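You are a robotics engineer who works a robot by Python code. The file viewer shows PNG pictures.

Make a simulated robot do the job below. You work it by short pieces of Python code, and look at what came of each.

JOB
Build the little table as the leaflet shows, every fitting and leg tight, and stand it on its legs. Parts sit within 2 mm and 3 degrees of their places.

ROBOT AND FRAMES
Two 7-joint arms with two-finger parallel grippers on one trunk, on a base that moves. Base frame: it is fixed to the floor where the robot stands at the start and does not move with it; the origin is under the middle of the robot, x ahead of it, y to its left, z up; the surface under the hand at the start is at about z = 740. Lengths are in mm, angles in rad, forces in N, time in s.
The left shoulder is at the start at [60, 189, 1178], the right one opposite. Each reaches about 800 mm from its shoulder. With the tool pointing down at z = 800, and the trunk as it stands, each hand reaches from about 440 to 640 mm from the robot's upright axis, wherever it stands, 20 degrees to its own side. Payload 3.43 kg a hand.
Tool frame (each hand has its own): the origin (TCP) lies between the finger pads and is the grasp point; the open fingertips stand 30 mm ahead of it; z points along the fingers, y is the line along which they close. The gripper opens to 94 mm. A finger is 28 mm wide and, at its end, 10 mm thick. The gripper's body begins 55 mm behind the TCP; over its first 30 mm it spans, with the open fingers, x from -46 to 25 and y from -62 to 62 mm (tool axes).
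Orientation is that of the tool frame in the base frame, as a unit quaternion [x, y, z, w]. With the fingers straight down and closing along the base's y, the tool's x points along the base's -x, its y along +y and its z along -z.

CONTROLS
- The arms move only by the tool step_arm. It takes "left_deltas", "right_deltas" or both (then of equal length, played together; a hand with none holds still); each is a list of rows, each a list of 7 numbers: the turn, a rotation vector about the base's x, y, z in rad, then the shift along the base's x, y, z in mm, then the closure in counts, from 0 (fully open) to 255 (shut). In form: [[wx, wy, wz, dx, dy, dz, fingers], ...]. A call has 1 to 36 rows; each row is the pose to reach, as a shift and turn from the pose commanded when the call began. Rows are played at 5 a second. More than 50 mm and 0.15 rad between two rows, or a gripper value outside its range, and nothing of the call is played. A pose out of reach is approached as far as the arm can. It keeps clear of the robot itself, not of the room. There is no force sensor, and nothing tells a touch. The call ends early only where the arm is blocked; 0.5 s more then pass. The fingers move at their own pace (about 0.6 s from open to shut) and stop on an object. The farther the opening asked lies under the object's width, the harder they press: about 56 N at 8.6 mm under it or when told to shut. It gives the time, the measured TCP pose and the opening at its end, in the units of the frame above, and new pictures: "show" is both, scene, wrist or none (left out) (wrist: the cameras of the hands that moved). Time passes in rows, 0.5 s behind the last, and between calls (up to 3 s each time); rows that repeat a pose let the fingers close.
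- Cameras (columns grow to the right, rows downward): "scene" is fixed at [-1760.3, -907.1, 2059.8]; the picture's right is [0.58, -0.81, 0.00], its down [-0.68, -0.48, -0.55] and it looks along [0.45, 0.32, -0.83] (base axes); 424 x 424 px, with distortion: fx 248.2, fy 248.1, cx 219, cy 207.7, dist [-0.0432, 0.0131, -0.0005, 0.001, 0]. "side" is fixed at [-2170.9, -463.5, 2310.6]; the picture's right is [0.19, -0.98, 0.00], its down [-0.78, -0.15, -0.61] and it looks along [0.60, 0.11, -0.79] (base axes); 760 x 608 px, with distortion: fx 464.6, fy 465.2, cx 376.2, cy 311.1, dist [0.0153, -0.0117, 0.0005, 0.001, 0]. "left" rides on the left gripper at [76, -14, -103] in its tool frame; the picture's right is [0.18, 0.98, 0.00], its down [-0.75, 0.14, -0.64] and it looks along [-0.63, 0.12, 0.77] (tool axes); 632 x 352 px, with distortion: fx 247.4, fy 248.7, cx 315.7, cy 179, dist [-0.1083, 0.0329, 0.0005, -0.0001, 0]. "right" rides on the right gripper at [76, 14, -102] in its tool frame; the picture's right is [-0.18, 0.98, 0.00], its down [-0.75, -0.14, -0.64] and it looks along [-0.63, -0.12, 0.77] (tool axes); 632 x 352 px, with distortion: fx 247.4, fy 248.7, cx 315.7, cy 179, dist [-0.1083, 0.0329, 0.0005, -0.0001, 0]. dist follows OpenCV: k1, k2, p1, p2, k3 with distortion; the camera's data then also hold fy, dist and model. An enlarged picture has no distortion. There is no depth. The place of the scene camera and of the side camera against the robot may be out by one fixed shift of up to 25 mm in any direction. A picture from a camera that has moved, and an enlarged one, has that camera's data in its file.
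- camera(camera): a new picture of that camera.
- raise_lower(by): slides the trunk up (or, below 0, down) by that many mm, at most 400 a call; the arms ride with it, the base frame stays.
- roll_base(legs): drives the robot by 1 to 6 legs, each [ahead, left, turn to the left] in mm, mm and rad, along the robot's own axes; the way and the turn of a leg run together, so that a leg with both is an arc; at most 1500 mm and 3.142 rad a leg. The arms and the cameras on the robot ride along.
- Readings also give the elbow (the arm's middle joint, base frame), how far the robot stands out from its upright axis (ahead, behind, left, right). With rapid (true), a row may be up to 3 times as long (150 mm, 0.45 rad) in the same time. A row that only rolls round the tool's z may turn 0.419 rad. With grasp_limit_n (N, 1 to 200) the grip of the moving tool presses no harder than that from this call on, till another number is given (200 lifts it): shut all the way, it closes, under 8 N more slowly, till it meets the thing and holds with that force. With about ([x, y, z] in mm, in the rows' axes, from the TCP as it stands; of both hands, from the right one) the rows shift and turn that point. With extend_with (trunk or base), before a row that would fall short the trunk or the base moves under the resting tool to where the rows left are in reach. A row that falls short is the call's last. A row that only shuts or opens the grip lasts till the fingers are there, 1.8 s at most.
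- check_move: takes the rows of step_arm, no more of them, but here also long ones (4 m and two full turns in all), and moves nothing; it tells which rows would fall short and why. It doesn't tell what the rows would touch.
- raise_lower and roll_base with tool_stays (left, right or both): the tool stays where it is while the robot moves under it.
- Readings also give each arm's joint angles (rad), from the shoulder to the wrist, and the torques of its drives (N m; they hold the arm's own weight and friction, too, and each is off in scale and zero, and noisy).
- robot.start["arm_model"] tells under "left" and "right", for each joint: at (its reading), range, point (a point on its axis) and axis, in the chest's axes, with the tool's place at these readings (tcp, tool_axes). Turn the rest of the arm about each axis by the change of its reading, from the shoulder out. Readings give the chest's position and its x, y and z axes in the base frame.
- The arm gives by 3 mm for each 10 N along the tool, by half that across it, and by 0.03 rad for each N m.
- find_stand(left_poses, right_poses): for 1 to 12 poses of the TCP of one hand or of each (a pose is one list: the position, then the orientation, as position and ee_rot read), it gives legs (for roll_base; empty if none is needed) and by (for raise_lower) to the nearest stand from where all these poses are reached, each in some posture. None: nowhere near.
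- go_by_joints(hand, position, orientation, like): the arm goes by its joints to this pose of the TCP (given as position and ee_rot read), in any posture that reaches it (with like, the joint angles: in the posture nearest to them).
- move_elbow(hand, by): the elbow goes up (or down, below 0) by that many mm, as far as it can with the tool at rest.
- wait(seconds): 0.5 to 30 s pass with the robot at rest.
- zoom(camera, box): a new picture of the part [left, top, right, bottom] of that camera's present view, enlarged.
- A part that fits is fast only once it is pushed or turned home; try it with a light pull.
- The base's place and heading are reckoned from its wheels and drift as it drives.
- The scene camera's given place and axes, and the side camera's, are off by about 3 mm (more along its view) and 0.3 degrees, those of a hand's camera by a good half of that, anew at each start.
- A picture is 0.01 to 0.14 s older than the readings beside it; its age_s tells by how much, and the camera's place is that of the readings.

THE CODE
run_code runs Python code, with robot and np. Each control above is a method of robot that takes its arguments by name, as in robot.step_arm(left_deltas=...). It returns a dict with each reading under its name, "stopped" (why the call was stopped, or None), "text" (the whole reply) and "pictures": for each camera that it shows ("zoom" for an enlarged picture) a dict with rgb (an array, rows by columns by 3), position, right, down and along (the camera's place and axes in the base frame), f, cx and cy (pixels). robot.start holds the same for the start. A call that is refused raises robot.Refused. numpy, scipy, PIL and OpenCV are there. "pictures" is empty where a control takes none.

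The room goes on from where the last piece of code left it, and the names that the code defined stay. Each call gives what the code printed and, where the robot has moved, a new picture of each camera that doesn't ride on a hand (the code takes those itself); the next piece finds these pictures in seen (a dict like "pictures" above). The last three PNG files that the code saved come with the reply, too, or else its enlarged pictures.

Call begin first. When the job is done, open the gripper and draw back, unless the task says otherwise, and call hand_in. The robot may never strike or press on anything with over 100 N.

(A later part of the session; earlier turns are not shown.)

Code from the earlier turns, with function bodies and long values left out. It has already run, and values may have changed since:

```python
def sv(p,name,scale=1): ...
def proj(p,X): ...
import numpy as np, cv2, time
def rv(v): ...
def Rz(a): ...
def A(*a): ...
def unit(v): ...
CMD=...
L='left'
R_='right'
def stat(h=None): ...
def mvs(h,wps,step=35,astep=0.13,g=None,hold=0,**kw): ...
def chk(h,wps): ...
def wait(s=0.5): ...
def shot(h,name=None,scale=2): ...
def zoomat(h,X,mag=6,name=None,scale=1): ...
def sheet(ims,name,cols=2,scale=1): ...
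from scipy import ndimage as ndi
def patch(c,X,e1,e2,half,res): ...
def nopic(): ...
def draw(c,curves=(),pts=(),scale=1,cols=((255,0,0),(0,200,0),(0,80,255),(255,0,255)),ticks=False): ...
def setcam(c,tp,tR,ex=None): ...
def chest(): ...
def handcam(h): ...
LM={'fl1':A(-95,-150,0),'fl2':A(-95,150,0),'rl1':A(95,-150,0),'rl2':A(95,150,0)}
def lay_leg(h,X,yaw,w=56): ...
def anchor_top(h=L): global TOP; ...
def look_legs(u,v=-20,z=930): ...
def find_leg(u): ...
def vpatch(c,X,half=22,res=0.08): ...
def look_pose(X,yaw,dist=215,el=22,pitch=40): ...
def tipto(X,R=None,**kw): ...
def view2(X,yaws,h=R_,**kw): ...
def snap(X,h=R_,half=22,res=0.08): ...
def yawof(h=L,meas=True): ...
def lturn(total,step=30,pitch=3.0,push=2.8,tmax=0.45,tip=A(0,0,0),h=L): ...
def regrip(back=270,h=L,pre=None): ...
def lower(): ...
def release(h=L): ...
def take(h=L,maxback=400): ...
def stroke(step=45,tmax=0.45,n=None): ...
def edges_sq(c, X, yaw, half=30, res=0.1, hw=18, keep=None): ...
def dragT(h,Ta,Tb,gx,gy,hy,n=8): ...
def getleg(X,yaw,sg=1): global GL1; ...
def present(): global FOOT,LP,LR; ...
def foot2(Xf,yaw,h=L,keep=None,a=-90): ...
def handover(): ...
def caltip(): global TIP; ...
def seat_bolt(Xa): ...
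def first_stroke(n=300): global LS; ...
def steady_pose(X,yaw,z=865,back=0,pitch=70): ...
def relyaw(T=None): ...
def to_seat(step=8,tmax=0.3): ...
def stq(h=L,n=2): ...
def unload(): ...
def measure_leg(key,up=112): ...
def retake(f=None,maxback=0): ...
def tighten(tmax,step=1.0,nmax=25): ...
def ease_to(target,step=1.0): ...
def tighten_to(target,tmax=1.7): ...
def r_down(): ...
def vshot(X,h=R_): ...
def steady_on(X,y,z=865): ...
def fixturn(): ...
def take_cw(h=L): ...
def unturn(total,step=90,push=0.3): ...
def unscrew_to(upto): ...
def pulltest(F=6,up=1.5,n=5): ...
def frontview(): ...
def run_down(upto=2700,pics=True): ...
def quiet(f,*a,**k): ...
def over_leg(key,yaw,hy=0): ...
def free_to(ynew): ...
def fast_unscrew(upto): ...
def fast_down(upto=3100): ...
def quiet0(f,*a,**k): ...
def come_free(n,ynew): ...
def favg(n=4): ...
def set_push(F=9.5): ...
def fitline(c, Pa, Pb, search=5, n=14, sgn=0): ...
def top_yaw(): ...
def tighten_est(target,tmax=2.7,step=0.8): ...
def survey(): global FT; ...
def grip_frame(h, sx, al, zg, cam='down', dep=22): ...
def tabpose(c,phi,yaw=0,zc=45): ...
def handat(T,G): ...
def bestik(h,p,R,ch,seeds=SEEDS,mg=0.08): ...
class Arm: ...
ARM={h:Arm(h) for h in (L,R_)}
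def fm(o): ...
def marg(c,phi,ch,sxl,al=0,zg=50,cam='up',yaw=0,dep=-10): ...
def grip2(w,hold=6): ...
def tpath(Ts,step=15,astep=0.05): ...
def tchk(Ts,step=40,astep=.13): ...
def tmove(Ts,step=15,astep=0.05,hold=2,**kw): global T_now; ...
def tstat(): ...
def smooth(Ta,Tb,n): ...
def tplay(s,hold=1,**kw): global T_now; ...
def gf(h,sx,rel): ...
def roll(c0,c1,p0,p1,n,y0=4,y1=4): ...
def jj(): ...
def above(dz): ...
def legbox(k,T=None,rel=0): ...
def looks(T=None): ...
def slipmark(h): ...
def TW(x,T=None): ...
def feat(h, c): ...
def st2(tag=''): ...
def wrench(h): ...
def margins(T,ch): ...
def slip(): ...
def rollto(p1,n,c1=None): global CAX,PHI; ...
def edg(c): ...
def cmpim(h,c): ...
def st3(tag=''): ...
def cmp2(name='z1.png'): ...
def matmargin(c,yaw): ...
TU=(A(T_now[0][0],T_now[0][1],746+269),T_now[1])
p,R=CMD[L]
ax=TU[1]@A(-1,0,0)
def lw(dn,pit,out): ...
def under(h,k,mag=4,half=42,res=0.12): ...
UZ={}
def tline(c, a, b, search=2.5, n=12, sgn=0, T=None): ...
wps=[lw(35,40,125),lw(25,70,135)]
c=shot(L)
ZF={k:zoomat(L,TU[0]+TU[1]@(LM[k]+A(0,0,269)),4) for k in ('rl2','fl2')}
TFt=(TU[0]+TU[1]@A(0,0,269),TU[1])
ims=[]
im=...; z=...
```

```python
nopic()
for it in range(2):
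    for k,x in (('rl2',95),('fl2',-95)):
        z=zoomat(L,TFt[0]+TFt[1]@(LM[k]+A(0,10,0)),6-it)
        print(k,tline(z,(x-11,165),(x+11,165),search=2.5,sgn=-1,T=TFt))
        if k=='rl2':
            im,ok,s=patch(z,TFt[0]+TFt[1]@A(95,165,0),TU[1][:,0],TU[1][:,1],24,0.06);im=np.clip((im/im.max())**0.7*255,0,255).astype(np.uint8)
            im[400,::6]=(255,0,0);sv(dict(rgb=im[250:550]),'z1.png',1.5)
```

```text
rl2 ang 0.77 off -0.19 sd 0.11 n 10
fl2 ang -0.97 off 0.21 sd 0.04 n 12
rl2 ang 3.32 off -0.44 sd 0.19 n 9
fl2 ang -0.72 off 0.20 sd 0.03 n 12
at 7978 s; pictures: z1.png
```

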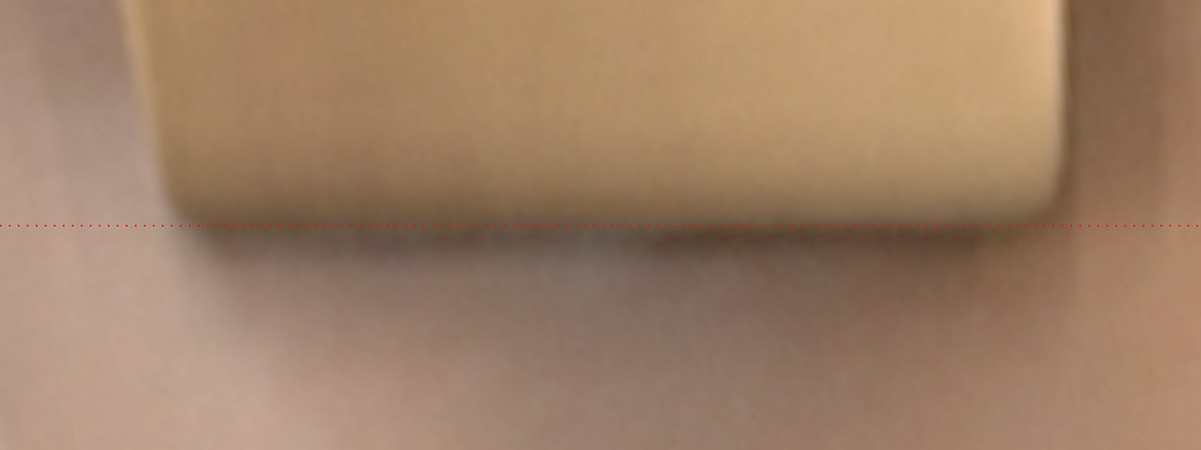

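```python
nopic()
# a pose beside the table from which the camera sees the top of the near-left leg
best=[]
for yw in (15,25,35):
  for pit in (5,12):
    for dn,out in ((15,105),(0,115)):
        R2=Rz(yw)@rv(ax*np.radians(pit))@R;leg=TU[0]+TU[1]@LM['rl2'];d=Rz(yw)@R[:,2]
        p2=A(leg[0],leg[1],p[2]-dn)-d*out
        s=ARM[L].solve(p2,R2,chest(),n=24)
        cam=setcam(dict(handcam(L)),p2,R2);uv=proj(cam,TU[0]+TU[1]@A(95,168,0))
        print(yw,pit,dn,out,p2.round(0),fm([s[0]]) if s else None,np.round(uv))
```

```text
15 5 15 105 [433. 608. 950.]  0.11(6) [310. 175.]
15 5 0 115 [429. 618. 965.]  0.08(6) [313. 157.]
15 12 15 105 [433. 608. 950.]  0.23(6) [309. 189.]
15 12 0 115 [429. 618. 965.]  0.19(6) [311. 170.]
25 5 15 105 [416. 600. 950.]  0.26(6) [313. 175.]
25 5 0 115 [411. 609. 965.]  0.23(6) [316. 157.]
25 12 15 105 [416. 600. 950.]  0.37(6) [312. 189.]
25 12 0 115 [411. 609. 965.]  0.34(6) [314. 170.]
35 5 15 105 [401. 589. 950.]  0.38(3) [316. 174.]
35 5 0 115 [395. 597. 965.]  0.36(6) [318. 156.]
35 12 15 105 [401. 589. 950.]  0.49(6) [314. 188.]
35 12 0 115 [395. 597. 965.]  0.47(6) [317. 170.]
at 7978 s; pictures: none, as the robot has not moved
```

```python
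nopic()
leg=TU[0]+TU[1]@LM['rl2']
def lv(yw,pit,z,out): return (A(leg[0],leg[1],z)-Rz(yw)@R[:,2]*out,Rz(yw)@rv(ax*np.radians(pit))@R)
wps=[lv(12,45,940,125),lv(25,8,952,115)]
print(chk(L,wps)[:300])
mvs(L,wps,step=12,astep=0.08,hold=1);stat(L)
c=shot(L);sv(dict(rgb=draw(c,[legbox(k,TU) for k in LM],scale=2)),'z2.png')
ims=[]
for k in ('rl2','fl2'):
    z,im,s=under(L,k,4,half=52,res=0.14);UZ[k]=(z,im,s);ims.append(np.clip((im/im.max())**0.7*255,0,255).astype(np.uint8))
sheet(ims,'z1.png',2)
```

```text
every row is in reach
left p [411.34 610.29 952.5 ] err [0.19 1.51 0.5 ] rerr [ 0.27 -0.2  -0.26] w 77.9 q [ 1.26  1.14  0.49  0.97 -2.29 -1.79  0.39]
at 7982 s; pictures: scene, side, z2.png, z1.png
```

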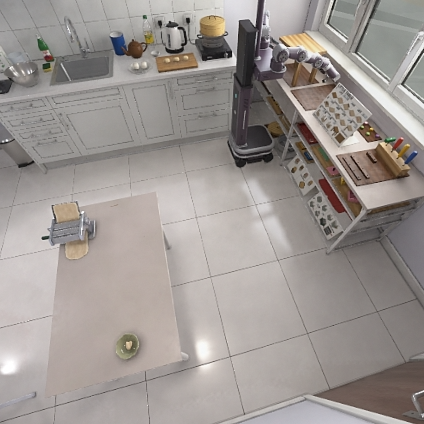

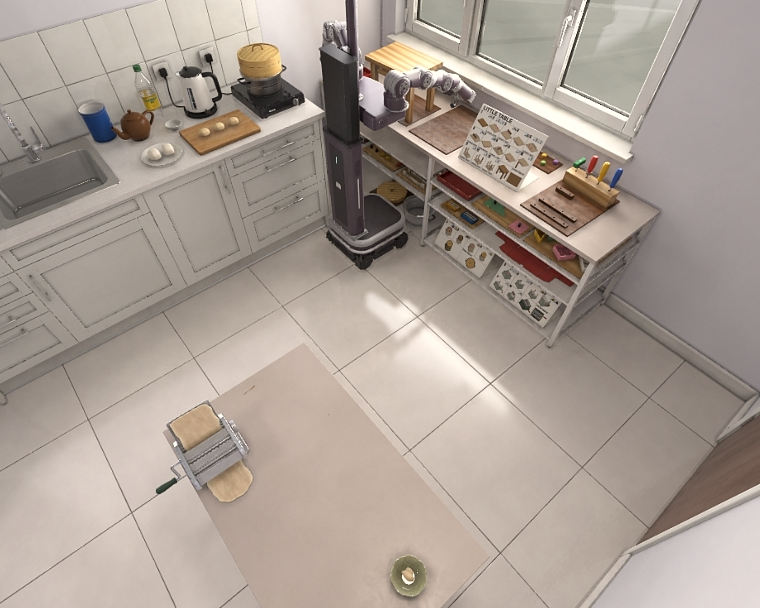

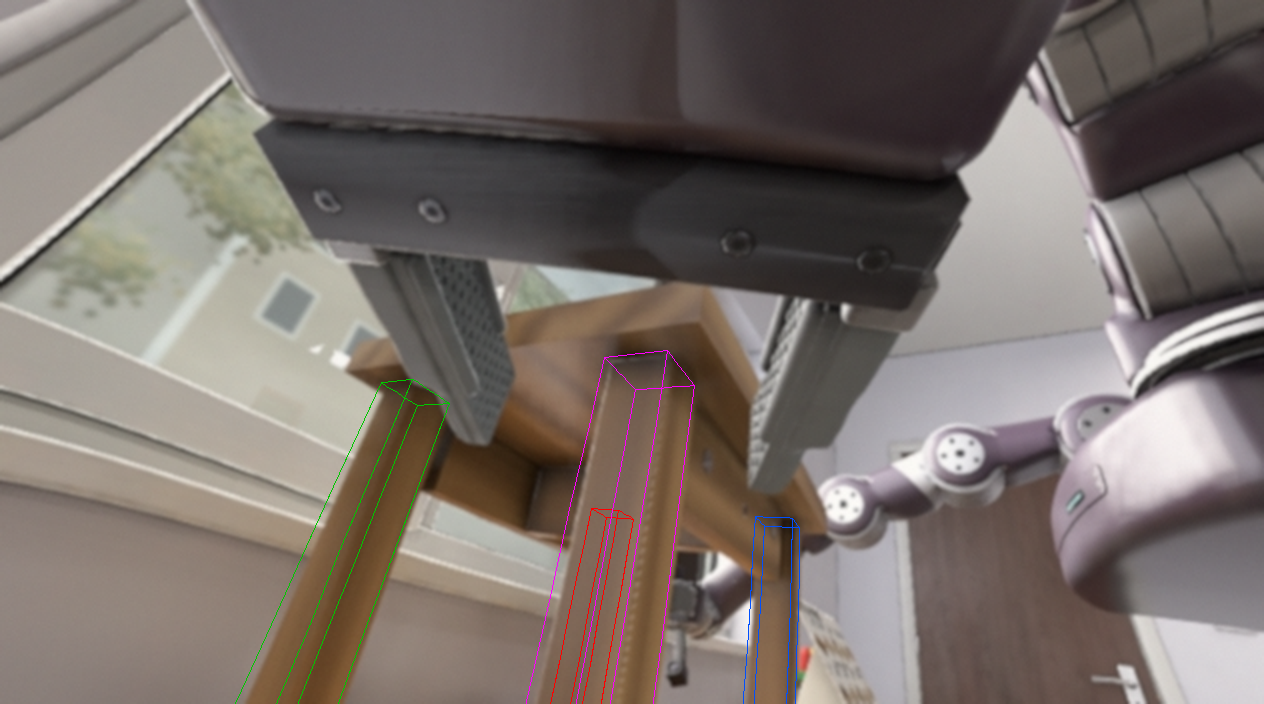

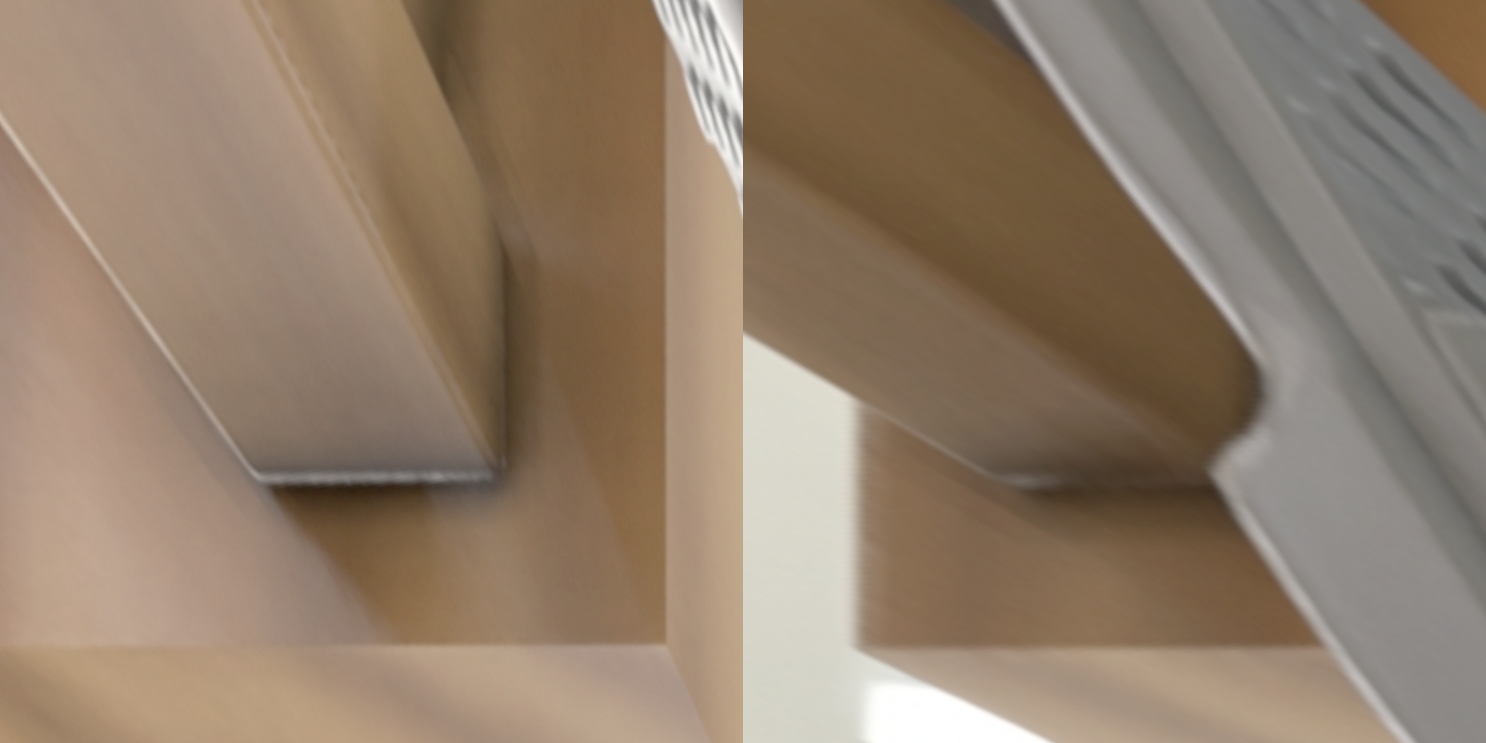

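```python
nopic()
z=UZ['rl2'][0]
print('rl2',tline(z,(84,165.5),(108,165.5),search=2,sgn=-1),'| top edge',tline(z,(60,188.3),(130,188.3),search=2))
z=zoomat(L,TU[0]+TU[1]@A(104,20,28),3.5);sv(z,'z1.png',1.6)
pr,Rr=CMD[R_]
wr=[(A(640,90,960),Rr),(A(560,60,990),rv(TU[1]@A(1,0,0)*np.radians(35))@Rr)]
print(wr[-1][1][:,2],chk(R_,wr)[:200])
wl=[lv(30,25,965,190)];print(wl[0][0],chk(L,wl)[:200])
```

```text
rl2 ang -1.19 off 0.06 sd 0.04 n 12 | top edge ang -0.19 off -0.02 sd 0.04 n 11
[-0.04  0.82 -0.57] every row is in reach
[358.74 663.96 965.  ] every row is in reach
at 7982 s; pictures: scene, side, z1.png
```

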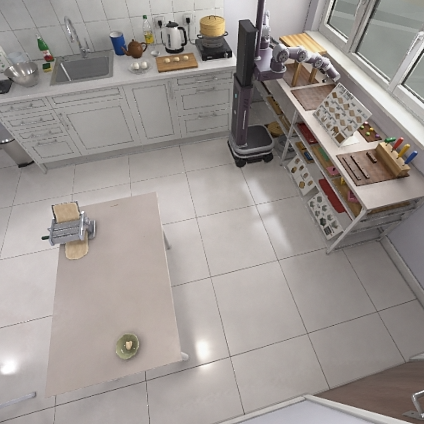

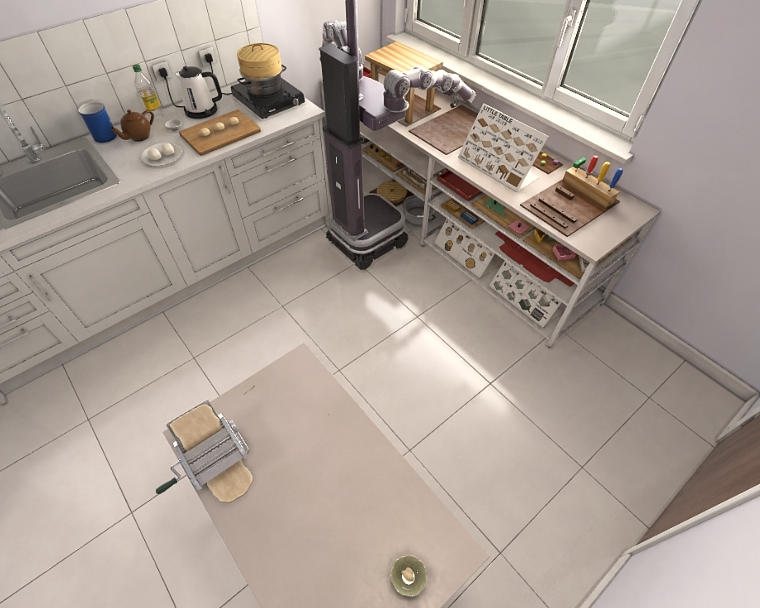

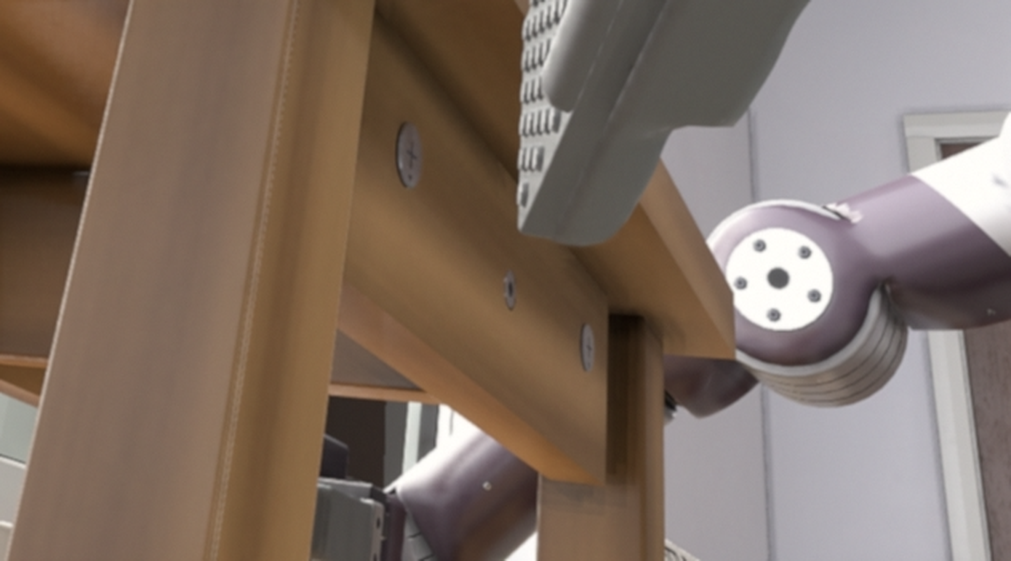

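```python
nopic()
wl=[lv(20,20,955,150),lv(18,45,1000,165)];print(wl[-1][0],chk(L,wl)[:200])
mvs(L,wl,step=15,astep=0.08,hold=1)
mvs(R_,wr,step=15,astep=0.08,hold=1)
print(grip2(94,4));wait(3);stat()
sheet([draw(shot(h),[legbox(k,TU) for k in LM],scale=1.5) for h in (L,R_)],'z1.png',2)
z=zoomat('side',A(570,300,860),4); sv(z,'z2.png',1.3)
z=zoomat('side',A(620,-600,800),3); sv(z,'z3.png',1.3)
```

```text
[ 403.31  660.94 1000.  ] every row is in reach
(93.8, 93.8)
left p [402.01 661.03 998.9 ] err [-1.29  0.08 -1.1 ] rerr [-0.15 -0.11 -0.09] w 93.8 q [ 1.2   0.75  0.48  1.09 -2.61 -1.46  0.54]
right p [559.42  60.52 989.1 ] err [-0.58  0.52 -0.9 ] rerr [-0.24 -0.02  0.06] w 93.8 q [ 0.16  0.61  0.54  1.51 -2.05 -1.13  0.5 ]
base [104.55 146.13   0.  ] chest z 1167.9 t 7991.1
at 7991 s; pictures: scene, side, z1.png, z2.png, z3.png
```

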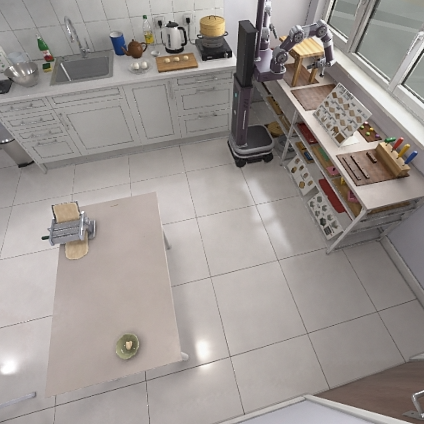

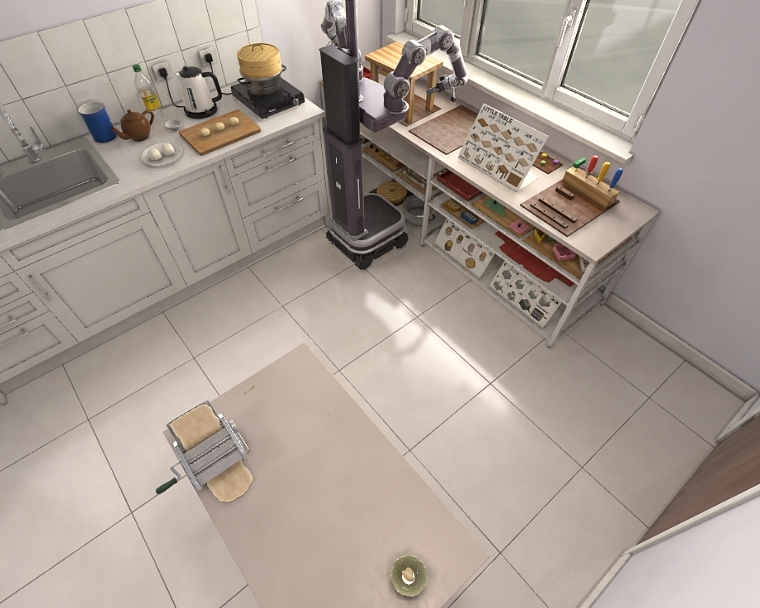

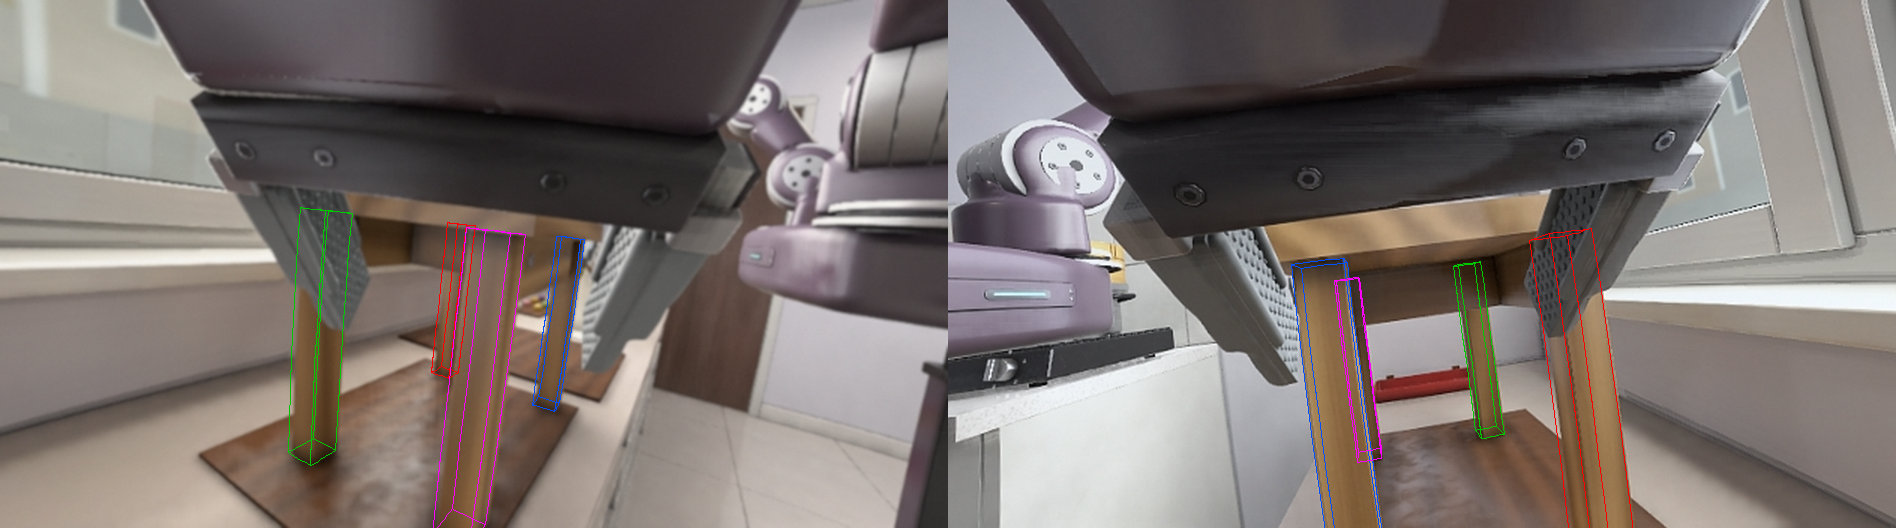

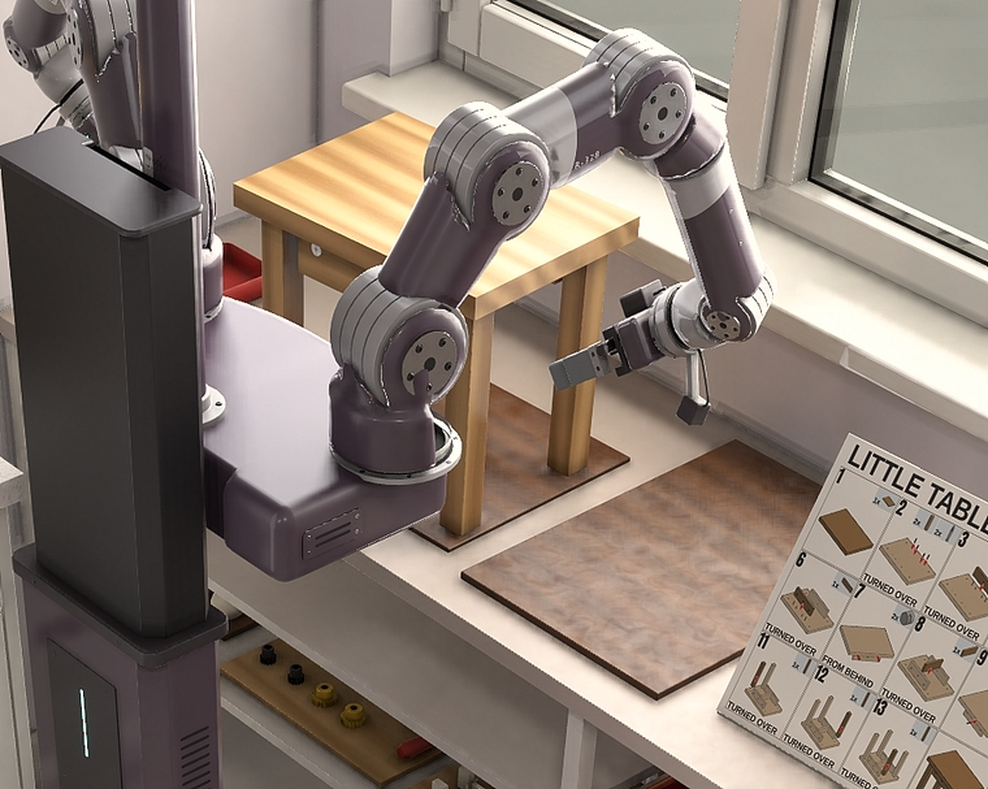

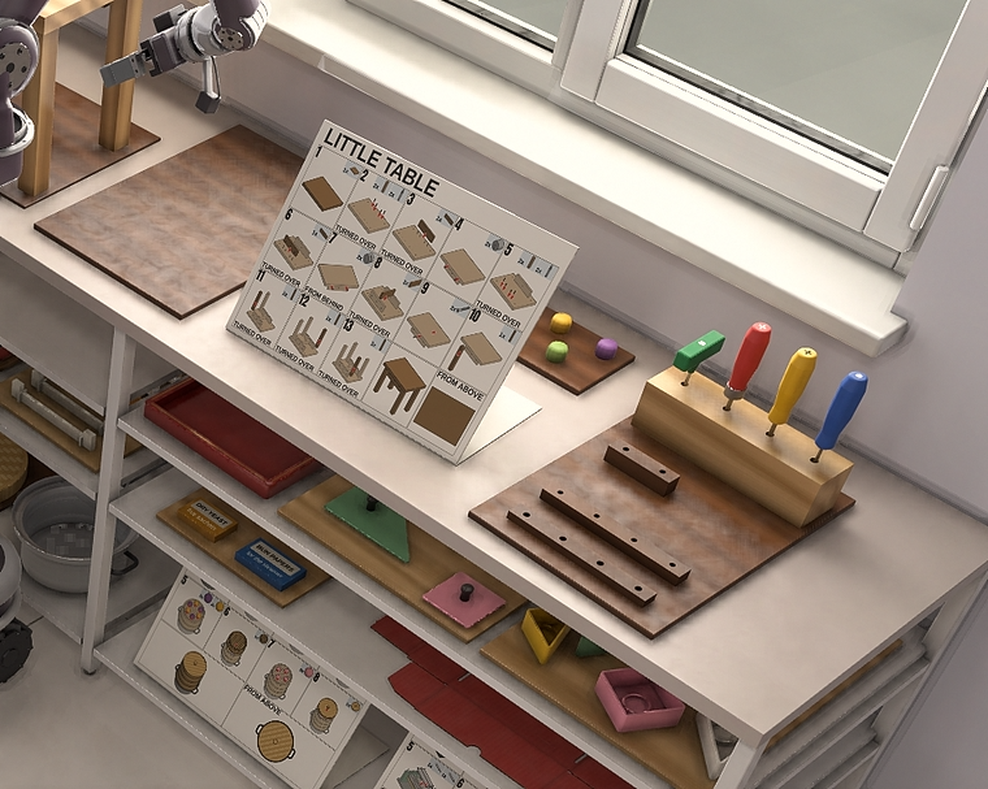

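```python
nopic()
a=np.asarray(robot.start['pictures']['side']['rgb']).astype(np.uint8);b=shot('side')['rgb']
d=np.clip(np.abs(cv2.GaussianBlur(a,(0,0),.8).astype(int)-cv2.GaussianBlur(b,(0,0),.8))*4,0,255).astype(np.uint8)
sheet([a[:380],b[:380],d[:380]],'z1.png',2,1.3)
```

```text
at 7991 s; pictures: z1.png
```

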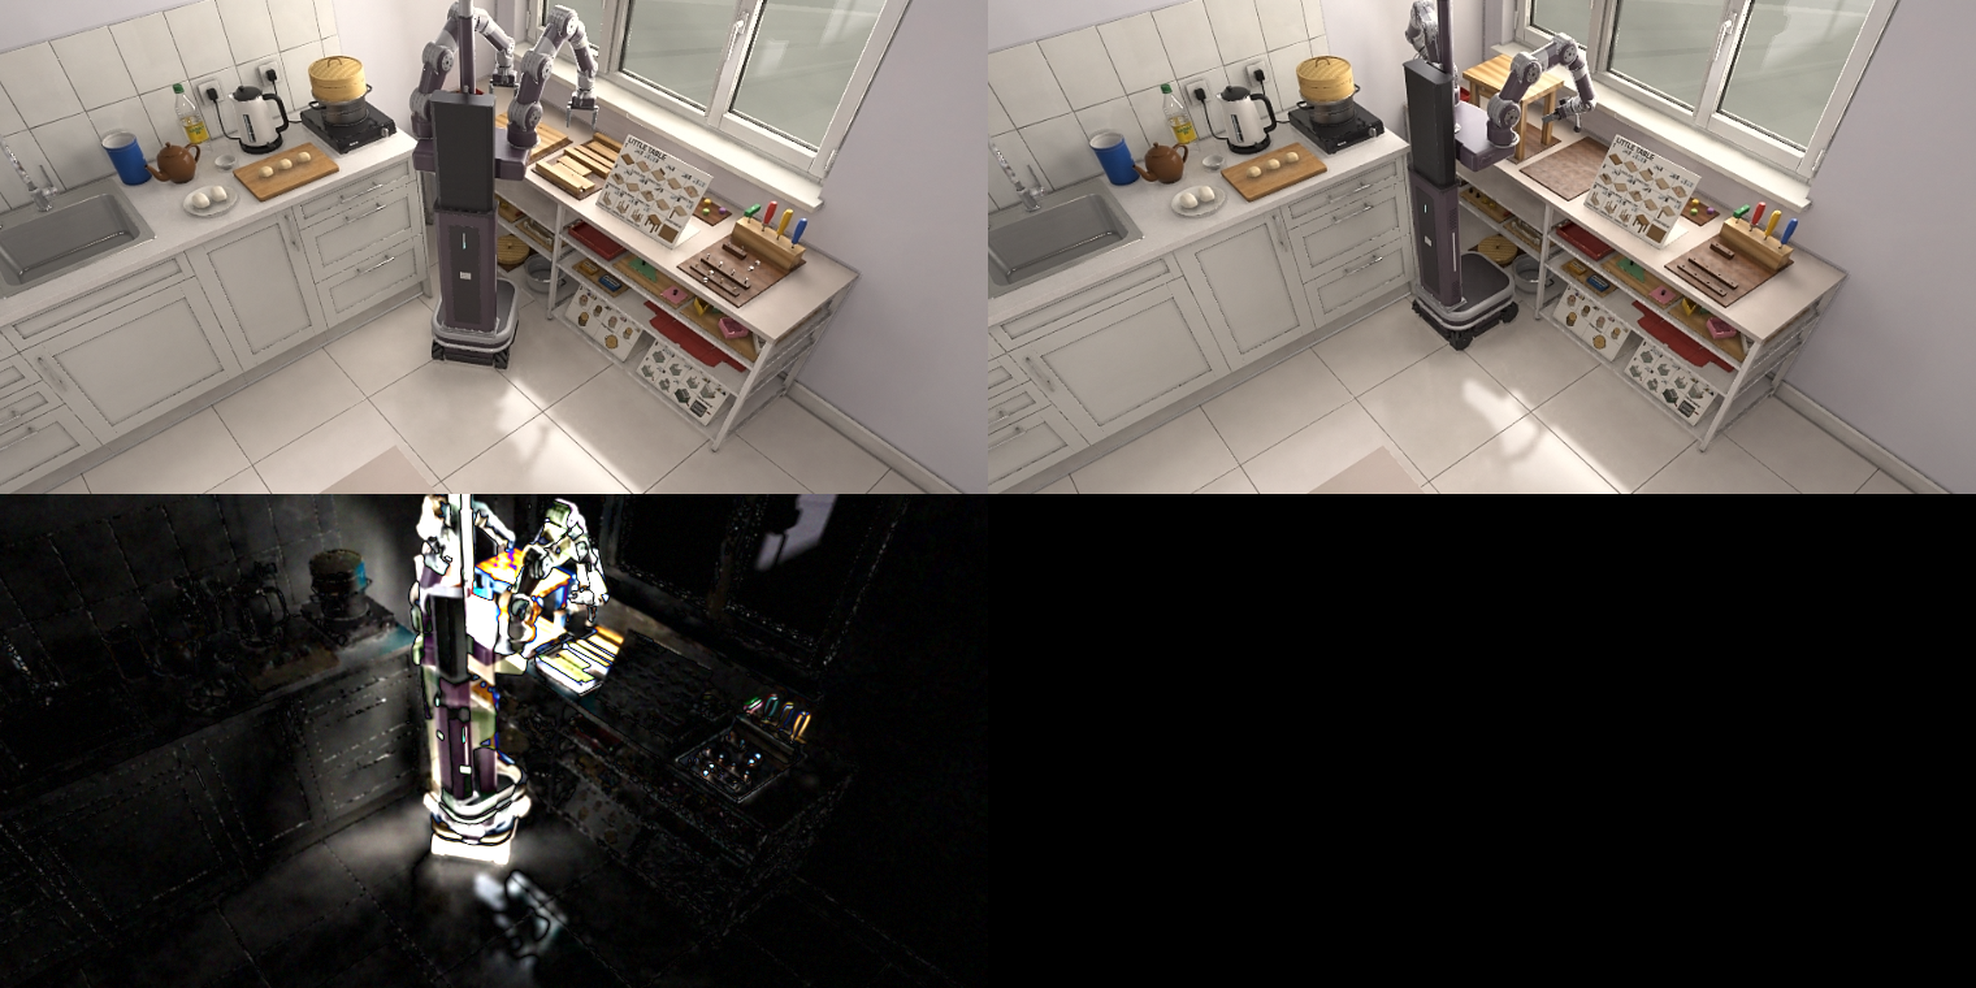

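Request:
hand_in()

```text
Handed in.
```

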